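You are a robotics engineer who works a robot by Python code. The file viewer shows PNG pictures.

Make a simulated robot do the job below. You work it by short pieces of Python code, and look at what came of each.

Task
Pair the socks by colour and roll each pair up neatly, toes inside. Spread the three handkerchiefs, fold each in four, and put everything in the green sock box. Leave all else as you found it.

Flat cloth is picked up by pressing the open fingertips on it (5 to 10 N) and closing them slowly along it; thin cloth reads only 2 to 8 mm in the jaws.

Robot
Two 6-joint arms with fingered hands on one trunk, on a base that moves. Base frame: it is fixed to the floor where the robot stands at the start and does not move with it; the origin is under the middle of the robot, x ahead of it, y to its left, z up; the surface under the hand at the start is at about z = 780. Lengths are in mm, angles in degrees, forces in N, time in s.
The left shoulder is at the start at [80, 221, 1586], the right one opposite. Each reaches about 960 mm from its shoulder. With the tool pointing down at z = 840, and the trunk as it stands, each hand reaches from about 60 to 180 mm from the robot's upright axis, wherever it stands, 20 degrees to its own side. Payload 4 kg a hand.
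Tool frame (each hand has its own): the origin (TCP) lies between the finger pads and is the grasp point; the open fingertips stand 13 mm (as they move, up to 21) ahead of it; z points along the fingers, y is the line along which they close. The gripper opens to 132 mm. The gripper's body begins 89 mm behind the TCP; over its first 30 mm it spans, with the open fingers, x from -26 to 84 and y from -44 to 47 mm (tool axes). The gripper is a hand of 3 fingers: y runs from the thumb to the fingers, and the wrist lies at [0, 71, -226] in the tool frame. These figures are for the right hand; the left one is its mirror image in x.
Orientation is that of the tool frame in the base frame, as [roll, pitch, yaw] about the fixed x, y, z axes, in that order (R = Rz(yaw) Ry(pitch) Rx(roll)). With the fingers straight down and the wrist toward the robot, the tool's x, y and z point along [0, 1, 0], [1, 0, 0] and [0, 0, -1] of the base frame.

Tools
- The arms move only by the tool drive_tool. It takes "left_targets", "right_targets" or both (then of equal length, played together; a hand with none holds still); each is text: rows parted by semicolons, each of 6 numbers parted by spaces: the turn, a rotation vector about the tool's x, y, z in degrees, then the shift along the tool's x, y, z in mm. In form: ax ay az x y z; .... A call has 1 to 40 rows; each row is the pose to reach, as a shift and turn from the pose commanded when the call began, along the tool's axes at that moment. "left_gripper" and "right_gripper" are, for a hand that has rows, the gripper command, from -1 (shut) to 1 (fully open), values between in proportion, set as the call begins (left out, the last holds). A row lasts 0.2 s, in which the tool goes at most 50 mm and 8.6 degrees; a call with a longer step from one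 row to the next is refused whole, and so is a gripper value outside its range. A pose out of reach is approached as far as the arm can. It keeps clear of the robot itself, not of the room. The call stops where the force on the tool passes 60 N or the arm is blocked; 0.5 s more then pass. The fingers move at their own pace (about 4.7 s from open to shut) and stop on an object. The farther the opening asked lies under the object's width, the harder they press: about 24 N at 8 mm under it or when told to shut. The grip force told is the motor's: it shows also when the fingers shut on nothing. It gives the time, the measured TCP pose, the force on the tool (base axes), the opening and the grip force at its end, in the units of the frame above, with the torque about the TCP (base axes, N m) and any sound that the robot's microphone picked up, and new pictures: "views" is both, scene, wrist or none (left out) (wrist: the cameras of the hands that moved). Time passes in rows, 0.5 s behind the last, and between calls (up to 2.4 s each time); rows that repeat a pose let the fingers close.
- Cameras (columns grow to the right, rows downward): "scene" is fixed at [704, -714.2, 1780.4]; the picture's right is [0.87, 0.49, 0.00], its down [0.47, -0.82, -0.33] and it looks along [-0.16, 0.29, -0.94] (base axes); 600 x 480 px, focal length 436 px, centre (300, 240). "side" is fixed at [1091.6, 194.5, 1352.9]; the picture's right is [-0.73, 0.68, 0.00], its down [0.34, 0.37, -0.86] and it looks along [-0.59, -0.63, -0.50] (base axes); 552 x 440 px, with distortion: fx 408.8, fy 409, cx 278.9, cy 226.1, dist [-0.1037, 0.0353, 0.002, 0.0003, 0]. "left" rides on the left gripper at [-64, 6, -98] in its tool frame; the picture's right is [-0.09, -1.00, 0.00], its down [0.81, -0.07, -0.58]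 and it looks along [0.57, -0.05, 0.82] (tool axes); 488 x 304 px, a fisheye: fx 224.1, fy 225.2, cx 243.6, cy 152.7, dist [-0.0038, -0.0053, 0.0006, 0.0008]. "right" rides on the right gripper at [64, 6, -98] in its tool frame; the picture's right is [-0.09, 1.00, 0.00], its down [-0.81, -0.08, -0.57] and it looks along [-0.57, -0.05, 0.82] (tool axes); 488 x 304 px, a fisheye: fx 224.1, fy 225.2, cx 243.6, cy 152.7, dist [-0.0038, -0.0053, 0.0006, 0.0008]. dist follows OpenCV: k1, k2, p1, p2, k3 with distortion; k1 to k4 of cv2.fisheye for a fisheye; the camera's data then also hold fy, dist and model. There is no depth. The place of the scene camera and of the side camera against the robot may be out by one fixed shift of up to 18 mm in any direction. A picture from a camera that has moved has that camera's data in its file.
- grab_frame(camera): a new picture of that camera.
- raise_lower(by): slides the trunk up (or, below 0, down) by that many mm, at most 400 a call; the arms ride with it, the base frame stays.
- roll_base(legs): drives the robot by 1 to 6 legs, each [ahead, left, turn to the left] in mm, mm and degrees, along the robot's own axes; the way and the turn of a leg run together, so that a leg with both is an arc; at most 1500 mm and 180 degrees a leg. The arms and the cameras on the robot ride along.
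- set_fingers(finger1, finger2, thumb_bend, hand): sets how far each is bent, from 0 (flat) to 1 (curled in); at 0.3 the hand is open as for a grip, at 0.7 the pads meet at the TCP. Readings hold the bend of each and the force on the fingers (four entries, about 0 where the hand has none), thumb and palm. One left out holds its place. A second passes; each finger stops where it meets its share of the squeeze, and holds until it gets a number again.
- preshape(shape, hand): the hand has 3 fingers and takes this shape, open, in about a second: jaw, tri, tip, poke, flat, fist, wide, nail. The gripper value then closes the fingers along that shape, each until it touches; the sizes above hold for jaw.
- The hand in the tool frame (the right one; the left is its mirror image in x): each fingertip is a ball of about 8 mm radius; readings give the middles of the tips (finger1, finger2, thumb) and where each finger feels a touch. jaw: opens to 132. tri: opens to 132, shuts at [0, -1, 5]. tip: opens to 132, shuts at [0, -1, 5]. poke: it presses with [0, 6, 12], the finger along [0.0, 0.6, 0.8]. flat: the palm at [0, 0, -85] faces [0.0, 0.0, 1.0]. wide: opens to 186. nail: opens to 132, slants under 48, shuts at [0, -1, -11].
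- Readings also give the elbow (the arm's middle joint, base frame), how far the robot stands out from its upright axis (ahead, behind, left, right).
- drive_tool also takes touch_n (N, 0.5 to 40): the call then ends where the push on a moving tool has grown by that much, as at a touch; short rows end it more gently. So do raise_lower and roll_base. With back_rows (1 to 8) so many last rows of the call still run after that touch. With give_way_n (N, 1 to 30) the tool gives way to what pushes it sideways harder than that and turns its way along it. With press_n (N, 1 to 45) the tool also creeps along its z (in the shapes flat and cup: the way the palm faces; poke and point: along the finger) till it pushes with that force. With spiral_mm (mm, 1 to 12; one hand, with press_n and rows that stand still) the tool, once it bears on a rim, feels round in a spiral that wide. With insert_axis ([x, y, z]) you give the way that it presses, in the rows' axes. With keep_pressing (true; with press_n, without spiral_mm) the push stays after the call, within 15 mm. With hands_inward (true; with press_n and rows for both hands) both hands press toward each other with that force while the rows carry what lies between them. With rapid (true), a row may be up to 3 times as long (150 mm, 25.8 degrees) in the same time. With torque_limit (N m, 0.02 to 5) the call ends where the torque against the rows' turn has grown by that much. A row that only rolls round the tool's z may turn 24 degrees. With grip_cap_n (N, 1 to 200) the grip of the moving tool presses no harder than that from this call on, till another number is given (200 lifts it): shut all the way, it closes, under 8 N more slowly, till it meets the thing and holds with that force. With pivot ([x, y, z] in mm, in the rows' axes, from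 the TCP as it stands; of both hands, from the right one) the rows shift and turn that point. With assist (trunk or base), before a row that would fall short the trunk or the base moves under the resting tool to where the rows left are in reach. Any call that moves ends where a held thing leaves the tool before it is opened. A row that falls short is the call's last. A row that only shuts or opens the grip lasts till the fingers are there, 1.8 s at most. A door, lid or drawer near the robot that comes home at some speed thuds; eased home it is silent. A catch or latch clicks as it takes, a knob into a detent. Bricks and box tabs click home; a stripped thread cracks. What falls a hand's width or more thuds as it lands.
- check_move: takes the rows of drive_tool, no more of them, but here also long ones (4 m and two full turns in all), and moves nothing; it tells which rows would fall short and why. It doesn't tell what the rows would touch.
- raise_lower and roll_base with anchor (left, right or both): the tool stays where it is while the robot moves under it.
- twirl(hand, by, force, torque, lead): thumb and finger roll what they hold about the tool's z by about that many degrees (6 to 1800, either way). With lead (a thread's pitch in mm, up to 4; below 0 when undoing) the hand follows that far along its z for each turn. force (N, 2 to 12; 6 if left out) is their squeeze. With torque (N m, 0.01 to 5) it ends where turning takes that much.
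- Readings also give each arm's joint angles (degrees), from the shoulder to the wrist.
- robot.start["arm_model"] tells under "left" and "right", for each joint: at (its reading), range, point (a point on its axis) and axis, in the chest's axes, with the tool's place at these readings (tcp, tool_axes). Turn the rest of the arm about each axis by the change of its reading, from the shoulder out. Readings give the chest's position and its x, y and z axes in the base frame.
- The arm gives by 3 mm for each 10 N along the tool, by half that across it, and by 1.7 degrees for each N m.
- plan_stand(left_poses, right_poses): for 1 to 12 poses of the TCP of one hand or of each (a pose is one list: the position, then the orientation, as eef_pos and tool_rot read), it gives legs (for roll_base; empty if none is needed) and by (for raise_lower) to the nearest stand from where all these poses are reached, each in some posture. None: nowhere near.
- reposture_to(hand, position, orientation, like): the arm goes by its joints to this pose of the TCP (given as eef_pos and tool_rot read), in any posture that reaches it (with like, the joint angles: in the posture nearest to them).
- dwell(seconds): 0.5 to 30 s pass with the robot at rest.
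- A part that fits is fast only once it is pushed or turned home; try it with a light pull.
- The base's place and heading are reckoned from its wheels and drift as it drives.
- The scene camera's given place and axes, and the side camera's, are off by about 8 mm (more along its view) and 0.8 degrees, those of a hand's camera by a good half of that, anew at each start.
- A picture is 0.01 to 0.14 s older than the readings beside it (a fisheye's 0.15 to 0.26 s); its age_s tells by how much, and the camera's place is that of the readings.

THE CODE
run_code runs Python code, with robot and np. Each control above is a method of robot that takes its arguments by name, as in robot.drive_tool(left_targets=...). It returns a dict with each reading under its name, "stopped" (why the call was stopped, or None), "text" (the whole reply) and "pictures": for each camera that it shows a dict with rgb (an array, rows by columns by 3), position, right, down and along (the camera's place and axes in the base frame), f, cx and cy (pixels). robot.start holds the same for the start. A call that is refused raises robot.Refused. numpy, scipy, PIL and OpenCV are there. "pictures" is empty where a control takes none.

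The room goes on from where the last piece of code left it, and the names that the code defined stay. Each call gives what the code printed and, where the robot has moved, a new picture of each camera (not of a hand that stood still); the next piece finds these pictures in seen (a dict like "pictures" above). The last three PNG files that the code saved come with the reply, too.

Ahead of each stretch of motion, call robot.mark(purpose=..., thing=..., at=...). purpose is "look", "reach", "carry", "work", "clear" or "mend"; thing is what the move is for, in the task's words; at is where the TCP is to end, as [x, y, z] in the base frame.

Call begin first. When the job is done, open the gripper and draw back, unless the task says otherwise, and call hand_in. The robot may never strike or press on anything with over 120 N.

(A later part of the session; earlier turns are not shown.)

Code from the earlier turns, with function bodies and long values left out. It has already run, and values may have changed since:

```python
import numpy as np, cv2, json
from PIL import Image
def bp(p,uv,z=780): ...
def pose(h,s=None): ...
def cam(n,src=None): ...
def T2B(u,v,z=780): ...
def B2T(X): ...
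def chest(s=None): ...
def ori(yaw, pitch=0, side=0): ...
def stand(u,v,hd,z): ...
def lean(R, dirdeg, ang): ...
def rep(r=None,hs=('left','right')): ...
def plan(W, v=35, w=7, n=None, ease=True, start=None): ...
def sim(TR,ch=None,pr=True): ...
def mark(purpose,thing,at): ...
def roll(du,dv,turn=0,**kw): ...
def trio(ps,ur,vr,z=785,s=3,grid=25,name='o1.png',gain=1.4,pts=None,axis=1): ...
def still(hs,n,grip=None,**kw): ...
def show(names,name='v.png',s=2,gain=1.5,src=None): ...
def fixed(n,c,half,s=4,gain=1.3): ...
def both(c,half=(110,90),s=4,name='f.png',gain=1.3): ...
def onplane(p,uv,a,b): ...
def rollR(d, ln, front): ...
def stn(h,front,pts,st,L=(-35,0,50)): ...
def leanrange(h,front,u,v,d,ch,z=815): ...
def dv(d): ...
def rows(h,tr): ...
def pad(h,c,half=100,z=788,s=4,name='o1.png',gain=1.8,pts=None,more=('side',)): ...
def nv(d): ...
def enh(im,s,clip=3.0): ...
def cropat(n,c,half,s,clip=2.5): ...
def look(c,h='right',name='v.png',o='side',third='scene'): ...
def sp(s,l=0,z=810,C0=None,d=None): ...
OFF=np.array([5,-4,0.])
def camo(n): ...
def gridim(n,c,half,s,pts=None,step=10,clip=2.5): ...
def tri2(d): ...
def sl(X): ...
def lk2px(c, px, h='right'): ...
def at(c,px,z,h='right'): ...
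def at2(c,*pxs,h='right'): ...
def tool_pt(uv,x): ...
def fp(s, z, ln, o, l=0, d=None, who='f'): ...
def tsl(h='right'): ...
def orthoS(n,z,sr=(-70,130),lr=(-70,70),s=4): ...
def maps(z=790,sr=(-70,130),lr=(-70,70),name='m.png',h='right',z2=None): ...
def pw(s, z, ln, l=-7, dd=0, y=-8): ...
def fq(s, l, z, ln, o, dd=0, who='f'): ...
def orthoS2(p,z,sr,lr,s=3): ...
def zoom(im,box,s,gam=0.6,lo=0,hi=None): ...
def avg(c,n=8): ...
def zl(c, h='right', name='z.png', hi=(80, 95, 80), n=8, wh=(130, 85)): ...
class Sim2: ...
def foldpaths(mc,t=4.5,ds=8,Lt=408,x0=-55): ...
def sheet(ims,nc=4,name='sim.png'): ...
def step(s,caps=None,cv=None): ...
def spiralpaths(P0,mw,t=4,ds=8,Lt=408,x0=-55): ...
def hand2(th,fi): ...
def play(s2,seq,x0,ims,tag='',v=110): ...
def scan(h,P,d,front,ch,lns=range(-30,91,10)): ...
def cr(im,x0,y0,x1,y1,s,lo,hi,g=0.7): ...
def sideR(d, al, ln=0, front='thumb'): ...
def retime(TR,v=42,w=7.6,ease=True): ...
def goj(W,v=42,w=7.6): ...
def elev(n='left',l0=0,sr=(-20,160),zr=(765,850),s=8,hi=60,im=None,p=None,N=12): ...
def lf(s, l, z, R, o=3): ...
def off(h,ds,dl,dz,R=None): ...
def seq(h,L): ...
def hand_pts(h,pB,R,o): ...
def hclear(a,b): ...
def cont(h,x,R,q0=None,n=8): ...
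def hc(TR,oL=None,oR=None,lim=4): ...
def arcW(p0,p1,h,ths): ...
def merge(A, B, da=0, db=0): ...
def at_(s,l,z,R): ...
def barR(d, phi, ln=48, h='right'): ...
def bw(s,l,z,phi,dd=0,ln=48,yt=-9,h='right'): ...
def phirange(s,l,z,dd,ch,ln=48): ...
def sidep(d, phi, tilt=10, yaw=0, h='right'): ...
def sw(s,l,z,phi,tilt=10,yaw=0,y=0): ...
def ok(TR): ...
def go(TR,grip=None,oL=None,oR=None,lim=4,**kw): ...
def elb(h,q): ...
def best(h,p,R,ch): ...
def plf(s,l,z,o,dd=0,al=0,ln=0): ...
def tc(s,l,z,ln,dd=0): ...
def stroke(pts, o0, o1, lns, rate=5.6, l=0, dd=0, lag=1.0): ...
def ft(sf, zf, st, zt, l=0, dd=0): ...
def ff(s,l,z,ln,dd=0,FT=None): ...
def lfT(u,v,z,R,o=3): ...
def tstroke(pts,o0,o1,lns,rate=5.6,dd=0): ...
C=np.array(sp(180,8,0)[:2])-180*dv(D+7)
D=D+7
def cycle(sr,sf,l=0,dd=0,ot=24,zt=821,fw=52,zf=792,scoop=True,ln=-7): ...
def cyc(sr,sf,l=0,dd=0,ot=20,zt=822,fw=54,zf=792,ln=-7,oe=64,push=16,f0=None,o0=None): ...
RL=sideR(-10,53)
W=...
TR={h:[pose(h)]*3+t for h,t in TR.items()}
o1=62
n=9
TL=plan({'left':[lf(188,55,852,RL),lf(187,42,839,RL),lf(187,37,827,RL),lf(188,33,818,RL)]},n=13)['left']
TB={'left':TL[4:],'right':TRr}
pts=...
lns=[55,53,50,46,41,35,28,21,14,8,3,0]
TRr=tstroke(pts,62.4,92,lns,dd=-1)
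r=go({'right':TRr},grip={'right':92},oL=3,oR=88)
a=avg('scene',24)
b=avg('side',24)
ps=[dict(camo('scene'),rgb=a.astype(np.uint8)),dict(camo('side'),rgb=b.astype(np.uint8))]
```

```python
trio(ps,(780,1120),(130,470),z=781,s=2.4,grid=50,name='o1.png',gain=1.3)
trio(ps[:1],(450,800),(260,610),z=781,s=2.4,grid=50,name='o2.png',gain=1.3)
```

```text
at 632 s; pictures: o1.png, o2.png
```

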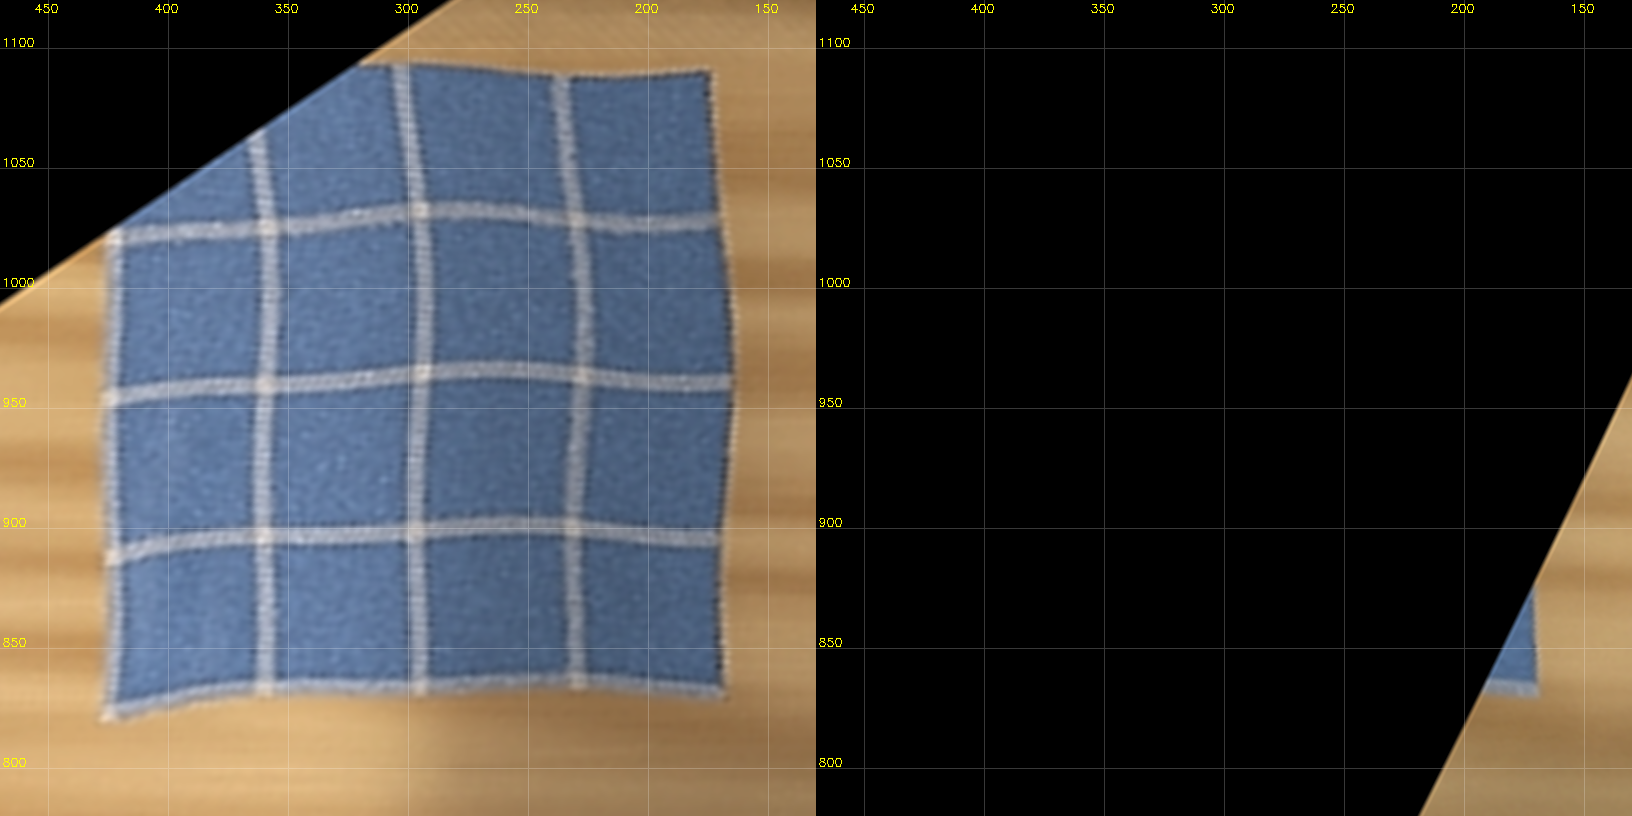

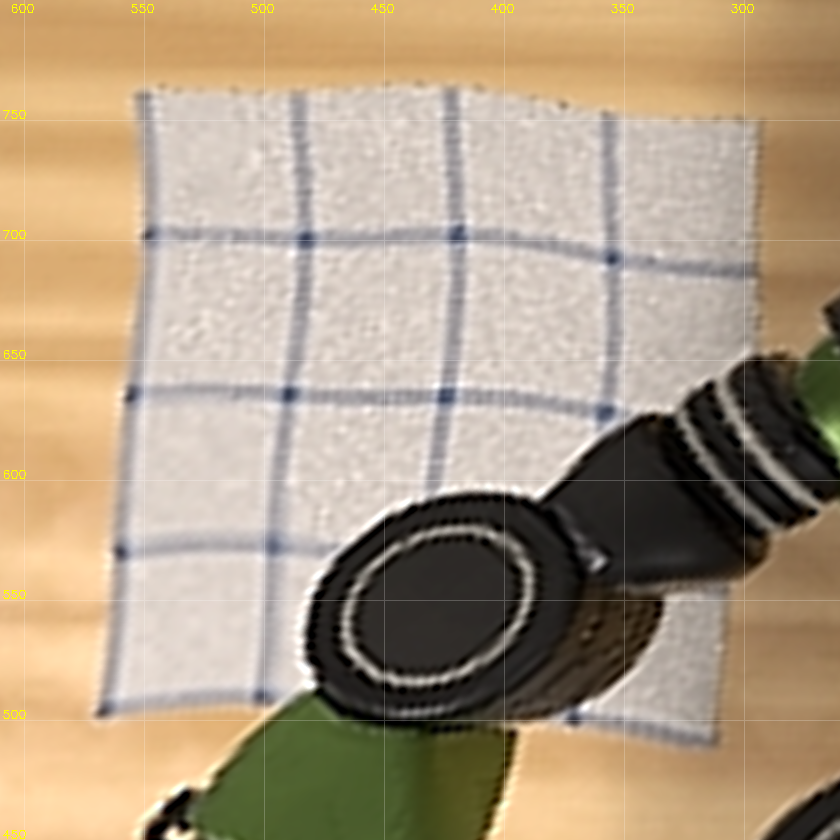

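```python
def yr(h,u,v,z,ch,mm=4,f=None):
    ys=np.arange(0,360,10); g=[best(h,T2B(u,v,z),(f(y) if f else ori(y)),ch)[0]>mm for y in ys]
    if all(g): return 'all'
    if not any(g): return '-'
    out=[]; k=g.index(False); run_=None
    for i in range(k,k+37):
        if g[i%36] and run_ is None: run_=i
        if not g[i%36] and run_ is not None: out.append('%d..%d'%(ys[run_%36],ys[(i-1)%36])); run_=None
    return ','.join(out)
for cz in (1520,1440,1360,1280):
    ch=stand(0,0,0,cz); print('chest',cz)
    for du in (180,280,380,480,580,680,740):
        print('  du',du,'| R',yr('right',du,-120,798,ch),'| R0',yr('right',du,0,798,ch),'| L',yr('left',du,120,798,ch),'| R z930',yr('right',du,-120,930,ch))
```

```text
chest 1520
  du 180 | R 80..10 | R0 110..20 | L 350..280 | R z930 130..320
  du 280 | R 70..200,220..340 | R0 90..220,240..10 | L 20..140,160..290 | R z930 110..190,220..300
  du 380 | R 60..190,210..340 | R0 50..210,230..20 | L 20..150,170..300 | R z930 100..190,210..290
  du 480 | R 200..180 | R0 50..200,220..0 | L 180..150 | R z930 90..180,210..300
  du 580 | R 100..180,200..280 | R0 140..190,210..260 | L 80..160,180..260 | R z930 70..180,200..310
  du 680 | R - | R0 - | L - | R z930 100..180,200..280
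  du 740 | R - | R0 - | L - | R z930 150..180,200..230
chest 1440
  du 180 | R 120..330 | R0 140..230,260..350 | L 30..240 | R z930 -
  du 280 | R 100..200,220..310 | R0 120..220,240..340 | L 50..140,160..260 | R z930 130..140,270..280
  du 380 | R 90..190,210..310 | R0 100..200,230..330 | L 50..150,170..270 | R z930 120..180,210..280
  du 480 | R 80..180,210..310 | R0 80..200,220..330 | L 50..150,180..280 | R z930 110..180,210..280
  du 580 | R 200..180 | R0 80..190,220..320 | L 180..160 | R z930 100..180,210..290
  du 680 | R 130..180,200..250 | R0 170..190,210..230 | L 110..160,180..230 | R z930 60..170,200..320
  du 740 | R - | R0 - | L - | R z930 110..170,200..270
chest 1360
  du 180 | R 140..200,250..310 | R0 160..230,260..330 | L 50..110,160..220 | R z930 -
  du 280 | R 120..190,220..290 | R0 140..210,240..320 | L 70..140,160..240 | R z930 -
  du 380 | R 110..180,210..290 | R0 120..200,230..310 | L 70..150,170..250 | R z930 140..140,250..260
  du 480 | R 100..180,210..290 | R0 110..190,220..310 | L 70..150,180..260 | R z930 130..180,210..260
  du 580 | R 80..180,210..300 | R0 90..190,220..320 | L 60..150,180..280 | R z930 110..170,210..270
  du 680 | R 90..180,200..290 | R0 120..190,210..280 | L 60..160,180..270 | R z930 90..170,210..290
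  du 740 | R 130..180,200..240 | R0 170..190,210..220 | L 110..160,180..230 | R z930 90..170,200..290
chest 1280
  du 180 | R - | R0 170..170,320..320 | L - | R z930 -
  du 280 | R - | R0 150..210,250..300 | L - | R z930 -
  du 380 | R 120..180,210..270 | R0 140..200,230..290 | L 90..150,180..230 | R z930 -
  du 480 | R 120..180,210..270 | R0 130..190,220..290 | L 90..150,180..240 | R z930 150..170,210..240
  du 580 | R 100..180,210..280 | R0 110..190,220..300 | L 80..150,180..260 | R z930 130..170,210..250
  du 680 | R 80..170,200..300 | R0 90..190,210..310 | L 60..160,190..280 | R z930 110..170,210..270
  du 740 | R 100..170,200..270 | R0 140..180,210..260 | L 80..160,190..260 | R z930 90..170,210..290,310..310
at 632 s; pictures: none, as the robot has not moved
```

```python
for cz in (1527,1490):
    ch=stand(340,-270,0,cz); print(cz)
    for nm,h,P,R in [('C','left',(915,-5,798),ori(200)),('C110','left',(920,-5,798),ori(110)),('hov','left',(900,0,880),ori(200)),('obs','right',(890,-180,930),ori(160)),
                  ('hang','left',(800,-330,1170),ori(200,-20)),('hang2','left',(760,-280,1070),ori(200,-10)),('hangR','right',(760,-520,1070),ori(160,-10)),('layL','left',(520,-280,798),ori(200)),('layR','right',(520,-520,798),ori(160)),('layL','left',(560,-280,798),ori(190)),('layR','right',(560,-520,798),ori(170))]:
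        m,q=best(h,T2B(*P),R,ch); print('  ',nm,round(m),np.round(q))
print(tri2({'scene':(435+160/8,240+103/8),'side':(80+(1597-640)/8,310+375/8)}))
```

```text
1527
   C 23 [   2.   13.   58.  -20.  -34. -149.]
   C110 28 [ 13.  26.  38.  44. -66.  78.]
   hov 14 [   3.    6.   82.  -14.  -50. -158.]
   obs 45 [ -39.   23.   66.  -36.  -70. -114.]
   hang 18 [ -53.   13.  116.  -57.  -97. -132.]
   hang2 22 [ -48.    1.  117.  -45.  -93. -125.]
   hangR 4 [  -2.  -18.  135.  -17.  -70. -160.]
   layL 25 [-82. -15.  89. -39. -85. -71.]
   layR -3 [  11.  -45.  103.  -18.  -20. -156.]
   layL 32 [-73. -15.  89. -42. -74. -84.]
   layR -6 [ 14. -40. 102.   7. -23. 171.]
1490
   C 19 [   2.   10.   68.  -17.  -41. -153.]
   C110 42 [ 13.  21.  52.  42. -73.  85.]
   hov 12 [   3.    5.   88.  -13.  -56. -160.]
   obs 40 [ -39.   23.   73.  -35.  -75. -118.]
   hang 15 [ -53.   17.  118.  -57. -100. -137.]
   hang2 17 [ -48.    3.  121.  -46.  -98. -129.]
   hangR -1 [  -2.  -16.  140.  -17.  -77. -162.]
   layL 25 [-82. -17.  97. -39. -90. -74.]
   layR -4 [  10.  -48.  111.  -15.  -25. -159.]
   layL 34 [-73. -17.  97. -41. -78. -88.]
   layR -7 [ 14. -43. 110.   6. -28. 172.]
(array([913.7,  -8. , 792.2]), array([0.8, 0.8]))
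at 633 s; pictures: none, as the robot has not moved
```

```python
BROWN=(C.copy(),D)
W={'left':[lf(190,58,850,RL),((720,170,905),sideR(0,30)),((869,363,885),ori(198))],
   'right':[((635,0,885),ori(168)),((700,30,925),ori(165)),((854,183,935),ori(160))]}
TR=goj(W)
mark('reach','pink handkerchief',(905,0,885))
r=go(TR,grip={'left':28,'right':28},oL=10,oR=70)
r=roll(36,-363); rep(r,['left','right'])
```

```text
left path box [651.  55. 843.] [ 869.  363. 1053.]
right path box [626. -17. 870.] [854. 183. 935.]
hand gap [31, 49, 68, 85, 101, 118, 130, 131, 133, 134, 135, 133, 132, 131, 131, 130, 129, 129, 129, 129, 129, 130, 130, 131, 132, 125, 116, 107, 99, 92, 86, 81, 78, 77, 77, 80, 82, 71, 61, 54, 47, 43, 42, 41, 42, 47, 57, 70, 80, 84, 91, 99, 101, 90, 73, 58, 48, 44] lowest 823
sim left 58 rows, err 5.0 margins [91. 50. 44. 88. 65.  0.] end [   4.    7.   82.  -12.  -50. -161.]
sim right 58 rows, err 0.2 margins [ 68.  44.  38. 128.  44.  46.] end [ -39.   24.   66.  -36.  -71. -114.]
arm clearance 62
Traceback (most recent call last):
  File "code257", line 7, in <module>
    r=go(TR,grip={'left':28,'right':28},oL=10,oR=70)
  File "code171", line 9, in go
    return run(TR,grip=grip,**kw)
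  File "code17", line 29, in run
    if not sim(TR) and not force: raise Exception('not reachable by my model')
                                  ^^^^^^^^^^^^^^^^^^^^^^^^^^^^^^^^^^^^^^^^^^^^
Exception: not reachable by my model
at 633 s; pictures: scene, side
```

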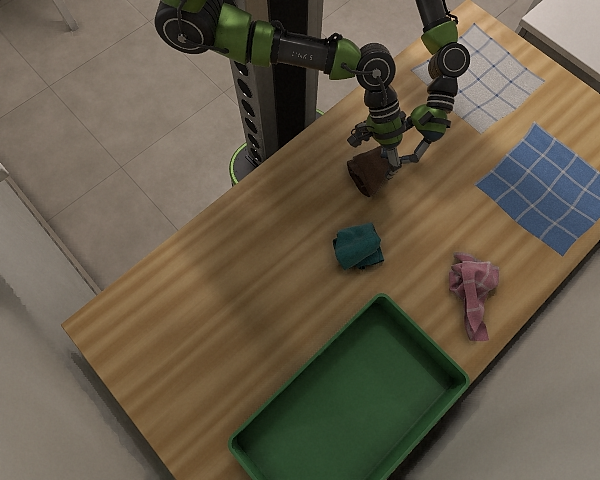

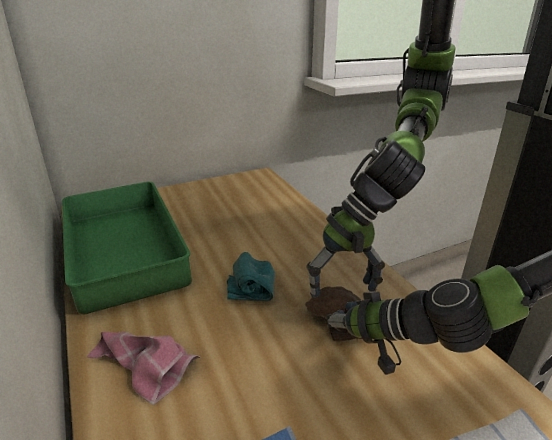

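```python
W={'left':[lf(190,58,850,RL),((720,170,900),sideR(-30,30)),((879,363,885),ori(115))],
   'right':[((635,0,885),ori(168)),((700,10,925),ori(165)),((840,170,935),ori(160))]}
TR=goj(W)
hc(TR,28,60,-99); print(sim(TR), ok(TR))
```

```text
left path box [649.  48. 833.] [879. 363. 909.]
right path box [631.  -9. 862.] [840. 170. 939.]
hand gap [21, 43, 66, 84, 102, 120, 130, 140, 147, 145, 139, 129, 121, 116] lowest 823
sim left 14 rows, err 0.3 margins [91. 51. 53. 88. 36. 17.] end [ 14.  17.  68.  40. -79.  96.]
sim right 14 rows, err 0.3 margins [ 68.  44.  38. 129.  43.  43.] end [ -39.   20.   71.  -35.  -72. -116.]
arm clearance 61
True True
at 633 s; pictures: scene, side
```

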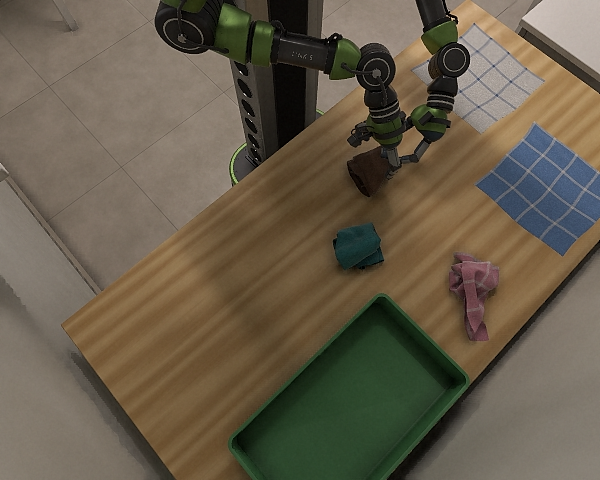

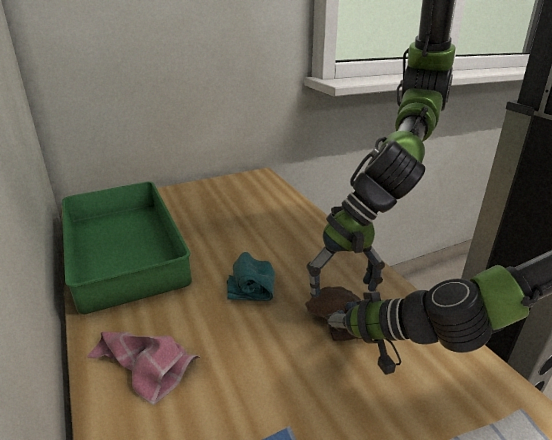

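```python
mark('reach','pink handkerchief',(915,0,885))
r=go(TR,grip={'left':34,'right':34},oL=10,oR=70)
r=roll(36,-363); rep(r,['left','right'])
l=avg('left',8); rr=avg('right',8)
Image.fromarray(np.hstack([cr(l,0,0,488,304,1.7,0,200,0.8),cr(rr,0,0,488,304,1.7,0,200,0.8)])).save('b.png')
```

```text
hand gap [29, 49, 70, 86, 102, 117, 127, 138, 149, 145, 139, 129, 121, 116] lowest 823
sim left 14 rows, err 0.3 margins [91. 51. 53. 88. 36. 17.] end [ 14.  17.  68.  40. -79.  96.]
sim right 14 rows, err 0.3 margins [ 68.  44.  38. 129.  43.  43.] end [ -39.   20.   71.  -35.  -72. -116.]
arm clearance 61
left T [913.3  -4.7 884.1] yaw 115 z [ 0. -0. -1.] F [-0.5  0.8 -0.2] open 33.0 grip 0.1 tips [[-11.9, 25.0, 4.2], [11.7, 24.6, 5.0], [0.4, -26.3, 4.1]] ff [0.0, 0.1, 0.1, 0.1, 0.0, 0.0] q [ 14.  16.  70.  40. -79.  95.]
right T [ 875.1 -198.8  935.4] yaw 160 z [-0.   -0.01 -1.  ] F [-0.2  0.8 -1.2] open 34.0 grip 0.0 tips [[12.4, 24.2, 5.1], [-12.3, 23.8, 4.4], [0.0, -25.8, 3.9]] ff [0.0, 0.0, 0.0, 0.0, 0.1, 0.0] q [ -40.   20.   72.  -36.  -73. -116.]
t 640.4 chest [ 340. -274. 1527.] [248.0, -365.0, -17.0]
at 640 s; pictures: scene, right, left, side, b.png
```

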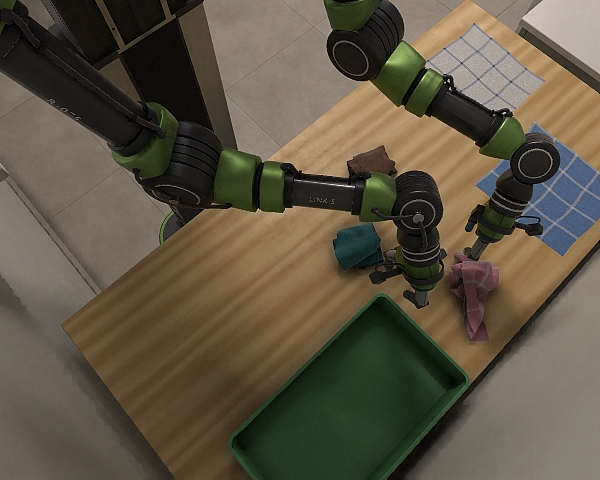

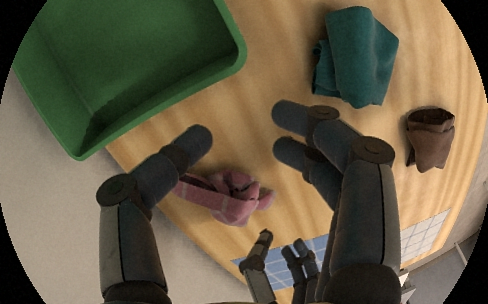

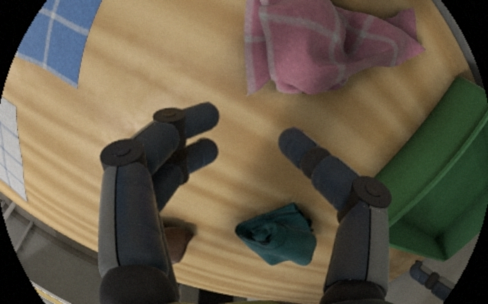

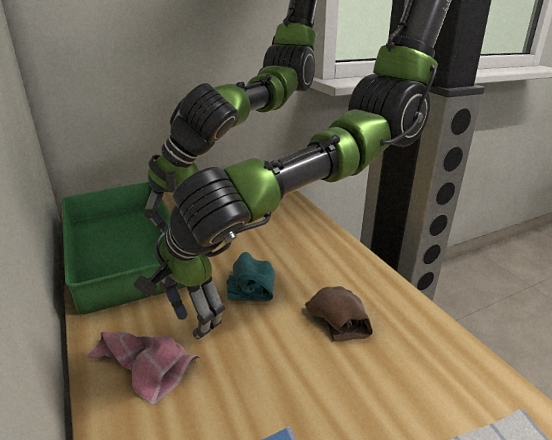

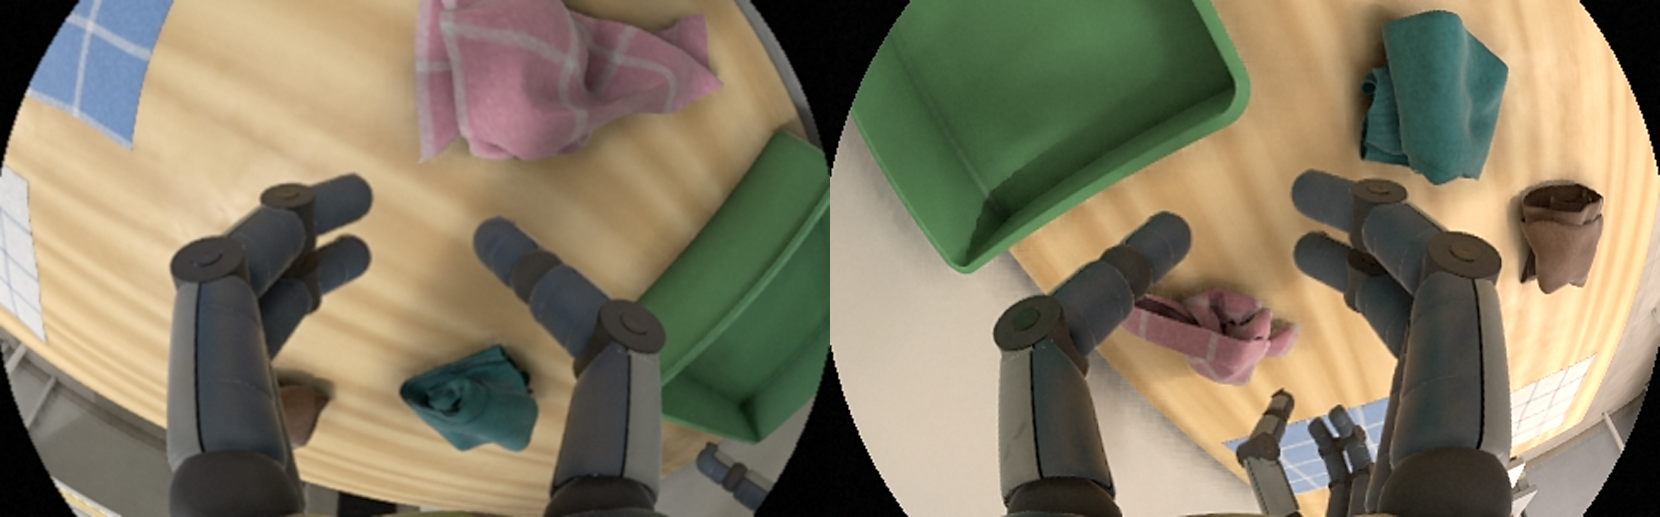

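```python
pL=dict(cam('left'),rgb=l.astype('u1')); pR=dict(cam('right'),rgb=rr.astype('u1'))
print('blue corner by left', B2T(bp(pL,np.array([132/1.7,149/1.7]),781)).round(1))
trio([pL,pR],(880,1040),(-110,70),z=792,s=4.5,grid=20,name='o1.png',gain=1.4)
Image.fromarray(np.hstack([cr(l,230,0,440,120,4,30,200,0.9),cr(rr,160,150,300,240,5.34,30,200,0.9)[:480]])).save('b.png')
```

```text
blue corner by left [830.3 162.4 781. ]
at 640 s; pictures: o1.png, b.png
```

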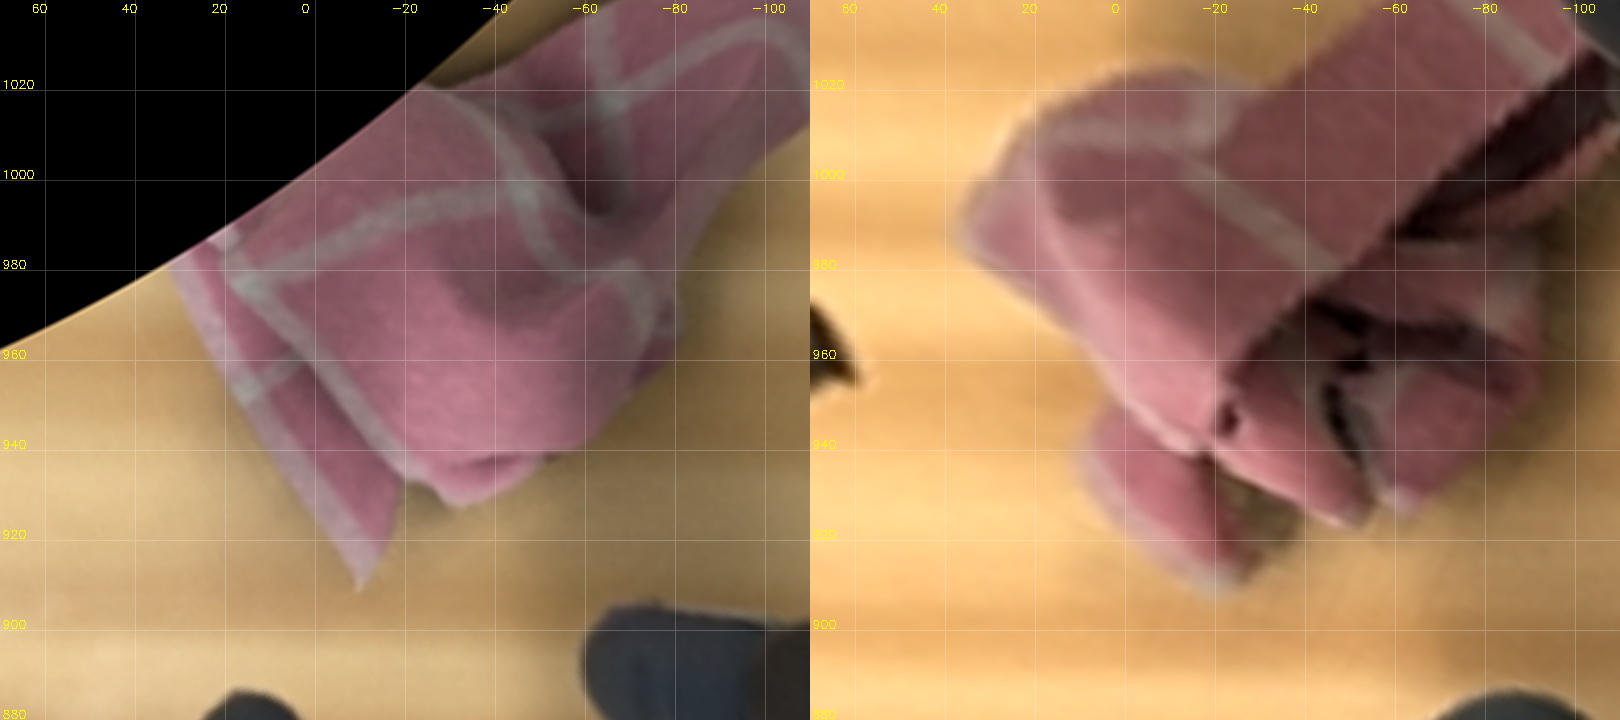

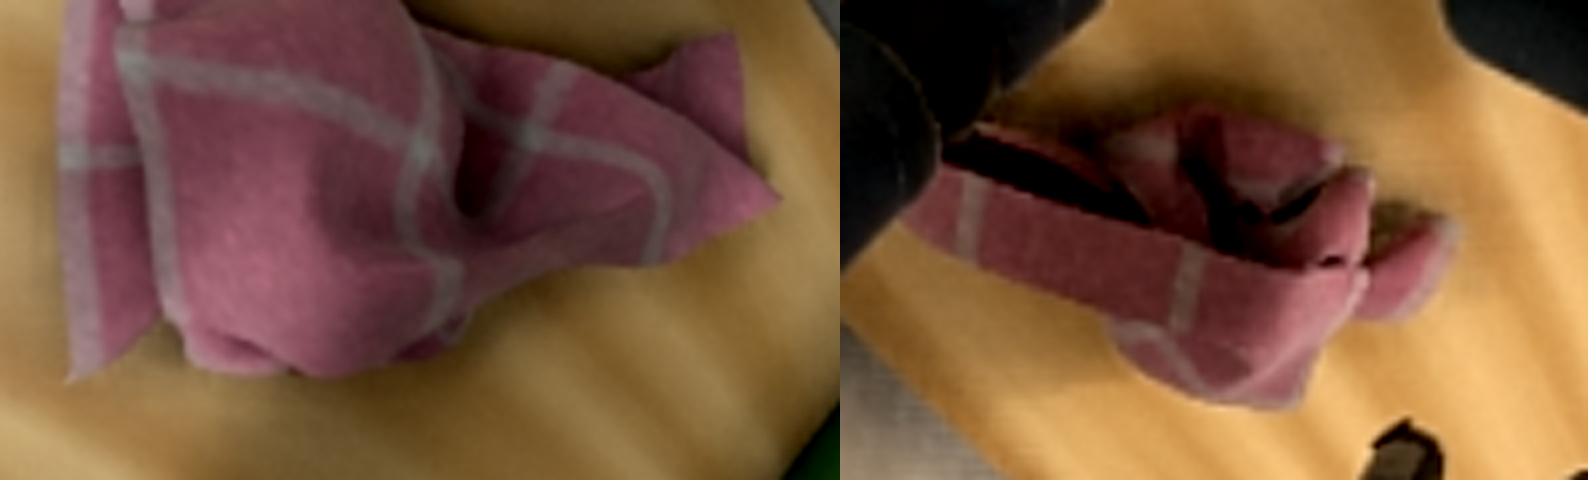

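```python
OFF=np.array(OFF,float)+np.array([0,-4,0])[:len(OFF)]
TR=plan({'left':[((921,5,830),ori(103)),((924,5,801),ori(100))]},v=22,w=6)
mark('reach','pink handkerchief',(924,5,797))
r=go(TR,grip={'left':27},oL=28); rep(r,['left'])
r=still(['left'],3,press_n=7); rep(r,['left'])
l0=r['pictures']['left']['rgb'] if 'left' in r['pictures'] else avg('left',2)
r=still(['left'],7,grip={'left':0},press_n=7); rep(r,['left'])
l=avg('left',4)
Image.fromarray(np.hstack([cr(l0,120,20,400,240,3,0,160,0.8),cr(l,120,20,400,240,3,0,160,0.8)])).save('b.png')
```

```text
hand gap [121, 129, 137, 139, 139, 139] lowest 786
sim left 6 rows, err 0.1 margins [ 92.  83.  27. 121.  36.  79.] end [ 15.  32.  29.  43. -71.  67.]
arm clearance 200
  > left joints allow a turn about the tool's z of: [10.0, -80.0]
left T [924.6   6.7 800.3] yaw 100 z [ 0.01  0.   -1.  ] F [-0.4  0.9 -0.1] open 26.4 grip 0.1 tips [[-12.3, 22.3, 5.0], [12.0, 21.9, 5.5], [-0.1, -22.1, 3.6]] ff [0.0, 0.0, 0.0, 0.0, 0.0, 0.0] q [ 15.  31.  31.  43. -71.  67.]
t 642.3 chest [ 341. -273. 1527.] [248.0, -364.9, -17.0]
  > left joints allow a turn about the tool's z of: [0.0, -80.0]
left T [925.5   6.5 794.6] yaw 100 z [ 0.  0. -1.] F [-2.3  0.5  8.1] open 26.7 grip 0.1 tips [[-12.1, 20.8, 4.8], [12.6, 20.7, 4.7], [-0.1, -22.1, 3.6]] ff [1.7, 3.6, 0.0, 0.0, 2.7, 0.0] q [ 15.  34.  23.  44. -68.  64.]
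t 643.4 chest [ 339. -273. 1527.] [248.0, -364.9, -17.0]
  > left joints allow a turn about the tool's z of: [0.0, -80.0]
left T [925.7   6.7 794.1] yaw 100 z [ 0.01 -0.   -1.  ] F [-1.4  1.5  7.5] open 0.0 grip 23.9 tips [[-11.8, 1.5, 5.5], [11.8, 3.1, 5.3], [-0.3, -6.2, 3.1]] ff [5.1, 0.1, 0.1, 0.0, 0.1, 0.0] q [ 15.  34.  23.  44. -68.  64.]
t 646.7 chest [ 339. -273. 1527.] [248.0, -364.9, -17.0]
at 647 s; pictures: scene, left, side, b.png
```

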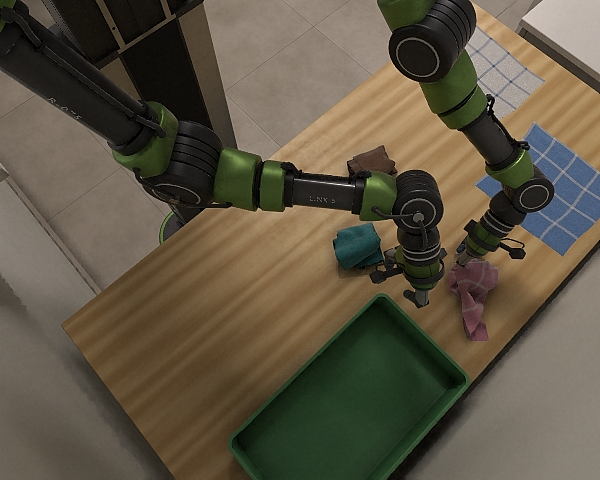

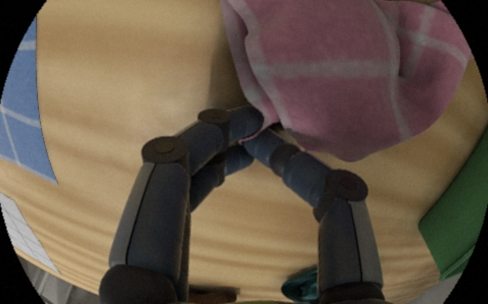

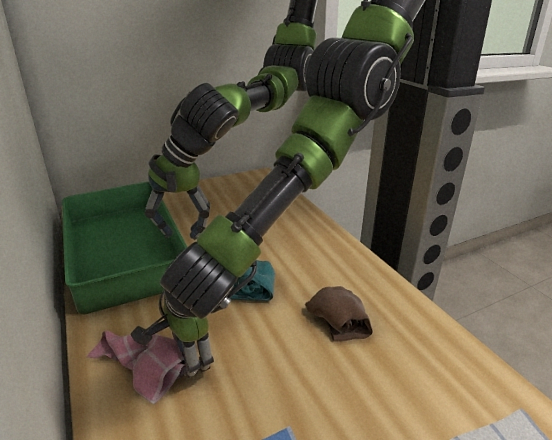

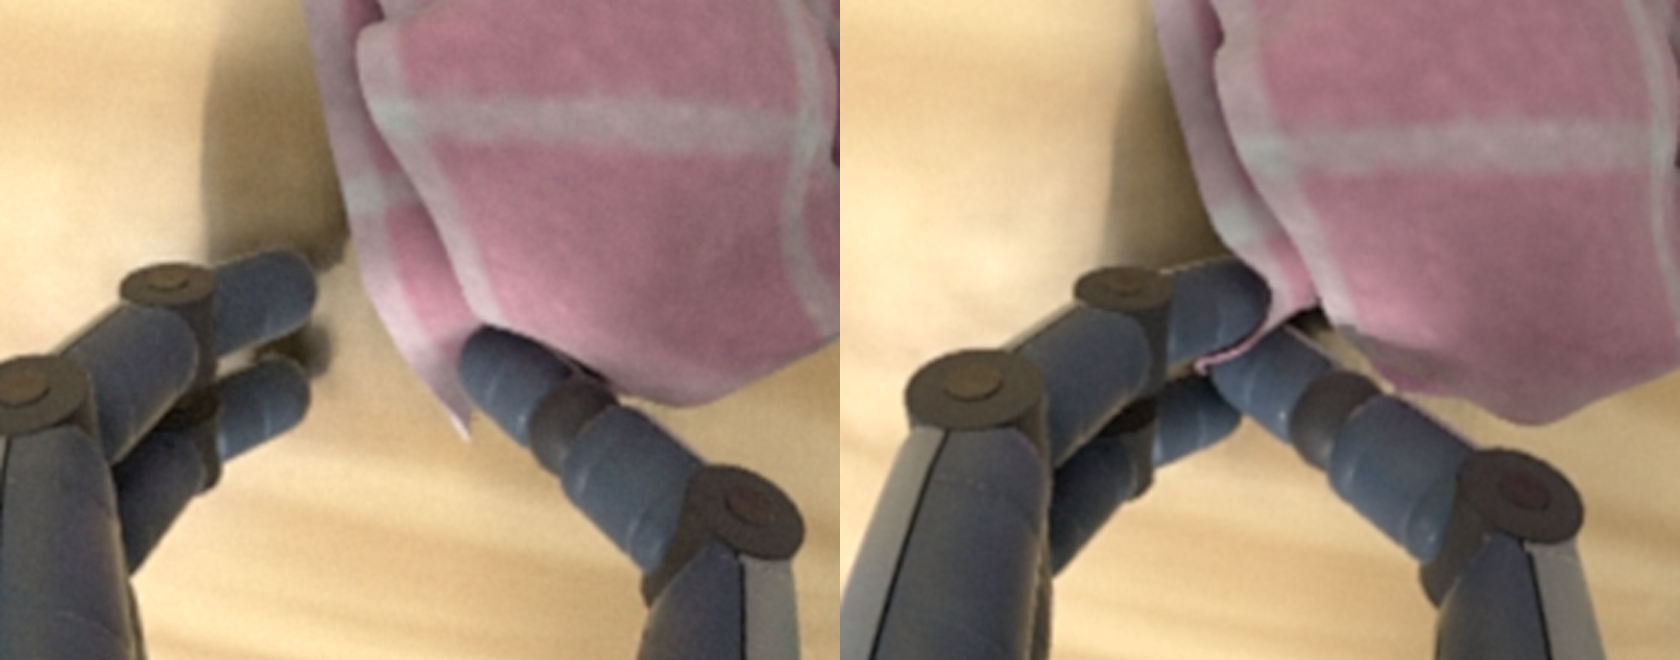

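```python
ch=chest()
cands={'left':[((924,3,900),ori(102)),((915,-20,1080),lean(ori(115),-30,20)),((880,-130,1230),lean(ori(125),-40,45)),((760,-300,1235),lean(ori(125),-50,55)),((720,-330,1190),lean(ori(125),-50,55))],
'right':[((860,-250,950),ori(160)),((820,-380,980),lean(ori(160),70,10)),((760,-470,990),lean(ori(165),70,25)),((700,-500,980),lean(ori(170),80,35)),((700,-500,970),lean(ori(170),80,40))]}
for h in cands:
    for P,R in cands[h]:
        m,q=best(h,T2B(*P),R,ch); print(h,P,round(m),np.round(q), 'elbow',np.round(elb(h,q)))
```

```text
left (924, 3, 900) 27 [ 14.  21.  65.  40. -88.  86.] elbow [ 241.  264. -337.]
left (915, -20, 1080) 24 [ 18.   9. 106.  54. -91. 106.] elbow [ 171.  253. -364.]
left (880, -130, 1230) 9 [ 13.  -0. 130.  67. -73. 124.] elbow [ 113.  230. -375.]
left (760, -300, 1235) -3 [-19. -21. 142.  57. -41. 130.] elbow [ -14.  255. -364.]
left (720, -330, 1190) 1 [-32. -28. 138.  55. -26. 125.] elbow [ -42.  297. -350.]
right (860, -250, 950) 40 [ -36.   13.   85.  -33.  -75. -122.] elbow [ 175. -150. -357.]
right (820, -380, 980) 13 [ -17.   -6.  111.  -18.  -68. -138.] elbow [  78. -219. -376.]
right (760, -470, 990) 1 [  11.  -20.  122.   19.  -57. -171.] elbow [ -15. -202. -365.]
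right (700, -500, 980) -9 [ 32. -24. 119.  44. -69. 164.] elbow [ -21. -158. -358.]
right (700, -500, 970) -10 [ 36. -23. 115.  50. -70. 161.] elbow [ -11. -156. -361.]
at 647 s; pictures: none, as the robot has not moved
```

```python
W={'left':[((924,3,900),ori(102)),((918,-20,1080),lean(ori(112),-30,20)),((900,-130,1225),lean(ori(118),-35,42)),((865,-290,1235),lean(ori(120),-40,50))],
'right':[((865,-240,950),ori(160)),((850,-360,975),lean(ori(160),70,8)),((840,-450,985),lean(ori(160),65,22)),((825,-520,985),lean(ori(155),62,35))]}
TR=plan(W,v=26,w=5)
hc(TR,0,34,-99); print(sim(TR),ok(TR))
```

```text
hand gap [144, 151, 159, 160, 165, 176, 191, 206, 224, 241, 255, 269, 281, 292, 301, 309, 316, 321, 326, 329, 330, 327, 321, 313, 304, 293, 283, 277] lowest 790
sim left 28 rows, err 0.3 margins [ 88.  62.  16. 101.  21.  45.] end [-15.  -4. 131.  50. -52. 127.]
sim right 28 rows, err 0.2 margins [ 68.  54.  35. 129.  41.   1.] end [  21.  -12.  110.   29.  -54. -171.]
arm clearance 214
True True
at 647 s; pictures: scene, side
```

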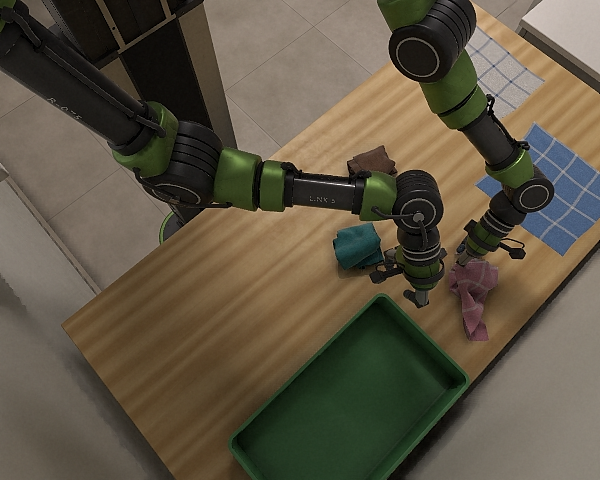

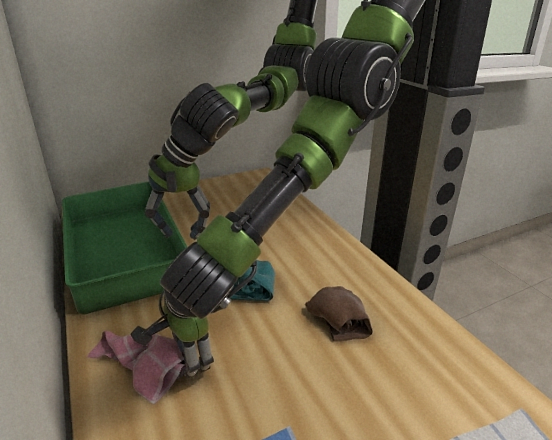

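```python
W['right']=[((865,-240,950),ori(158)),((850,-360,975),lean(ori(153),65,8)),((840,-440,985),lean(ori(148),60,22)),((825,-490,985),lean(ori(143),55,35))]
TR=plan(W,v=26,w=5)
mark('work','pink handkerchief',(740,-325,1235))
r=go(TR,oL=0,oR=34); rep(r,['left'])
if not r['stopped']:
    r=roll(-125,-36); rep(r,['left','right'])
```

```text
hand gap [144, 150, 159, 160, 165, 176, 190, 205, 222, 239, 255, 268, 278, 288, 295, 300, 305, 307, 309, 310, 309, 306, 300, 290, 278, 265, 253, 246] lowest 790
sim left 28 rows, err 0.3 margins [ 88.  62.  16. 101.  21.  45.] end [-15.  -4. 131.  50. -52. 127.]
sim right 28 rows, err 0.3 margins [ 68.  51.  33. 129.  39.  27.] end [  12.  -15.  114.   11.  -50. -145.]
arm clearance 214
  > left joints allow a turn about the tool's z of: [90.0, -30.0]
  > right joints allow a turn about the tool's z of: [100.0, -10.0]
left T [ 865.7 -292.2 1234. ] yaw 110 z [ 0.58 -0.49 -0.64] F [-0.3  1.1 -0.8] open 0.0 grip 23.6 tips [[-11.8, 1.5, 5.5], [11.8, 3.1, 5.3], [-0.3, -3.7, 1.7]] ff [0.0, 0.1, 0.1, 0.0, 0.0, 0.0] q [-15.  -4. 131.  50. -52. 127.]
t 653.5 chest [ 339. -275. 1527.] [248.0, -364.9, -17.0]
left T [ 741.4 -330.1 1233.1] yaw 111 z [ 0.58 -0.49 -0.65] F [ 0.6  0.5 -0.3] open 0.0 grip 24.1 tips [[-11.8, 1.5, 5.5], [11.8, 3.1, 5.3], [-0.3, -3.7, 1.7]] ff [0.1, 0.0, 0.0, 0.0, 0.0, 0.0] q [-15.  -4. 131.  50. -53. 128.]
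right T [ 699.9 -528.6  983.2] yaw 143 z [ 0.33  0.47 -0.82] F [ 0.3  0.7 -0.7] open 34.0 grip 0.1 tips [[12.4, 24.2, 5.1], [-12.3, 23.8, 4.4], [0.0, -25.8, 3.9]] ff [0.0, 0.0, 0.0, 0.0, 0.0, 0.1] q [  12.  -15.  114.   10.  -50. -145.]
t 655.8 chest [ 214. -312. 1527.] [111.9, -360.5, -17.5]
at 656 s; pictures: scene, right, left, side
```

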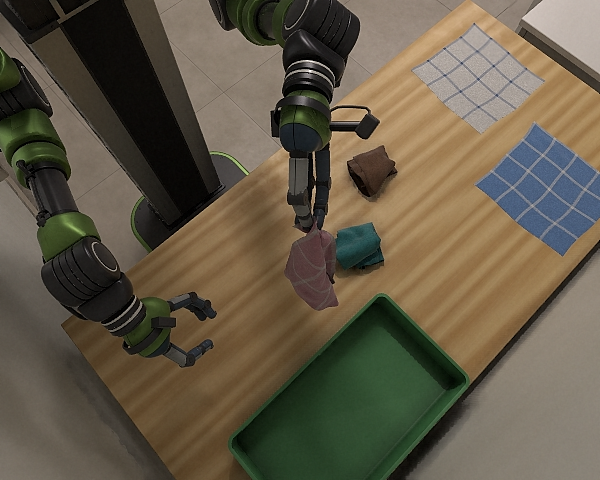

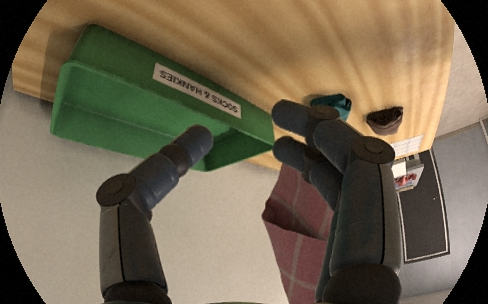

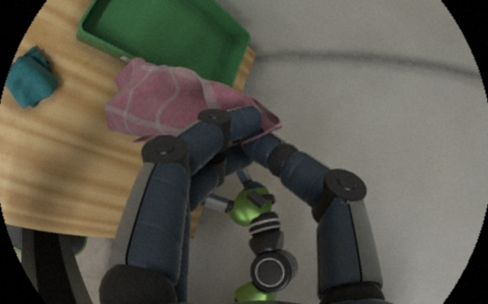

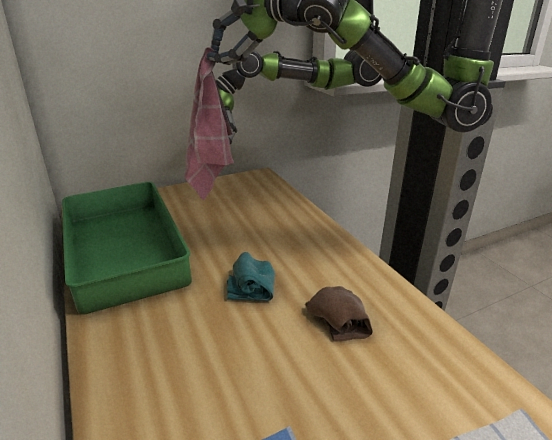

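```python
a=avg('scene',8); b=avg('side',8); l=avg('left',8); rr=avg('right',8)
Image.fromarray(np.hstack([cr(a,270,205,360,325,8,10,180,0.8),cr(b,170,40,260,200,6,10,180,0.8)])).save('a.png')
Image.fromarray(np.hstack([cr(l,90,40,300,160,4,10,170,0.8),cr(rr,230,144,380,304,3,10,150,0.8)])).save('b.png')
```

```text
at 661 s; pictures: a.png, b.png
```

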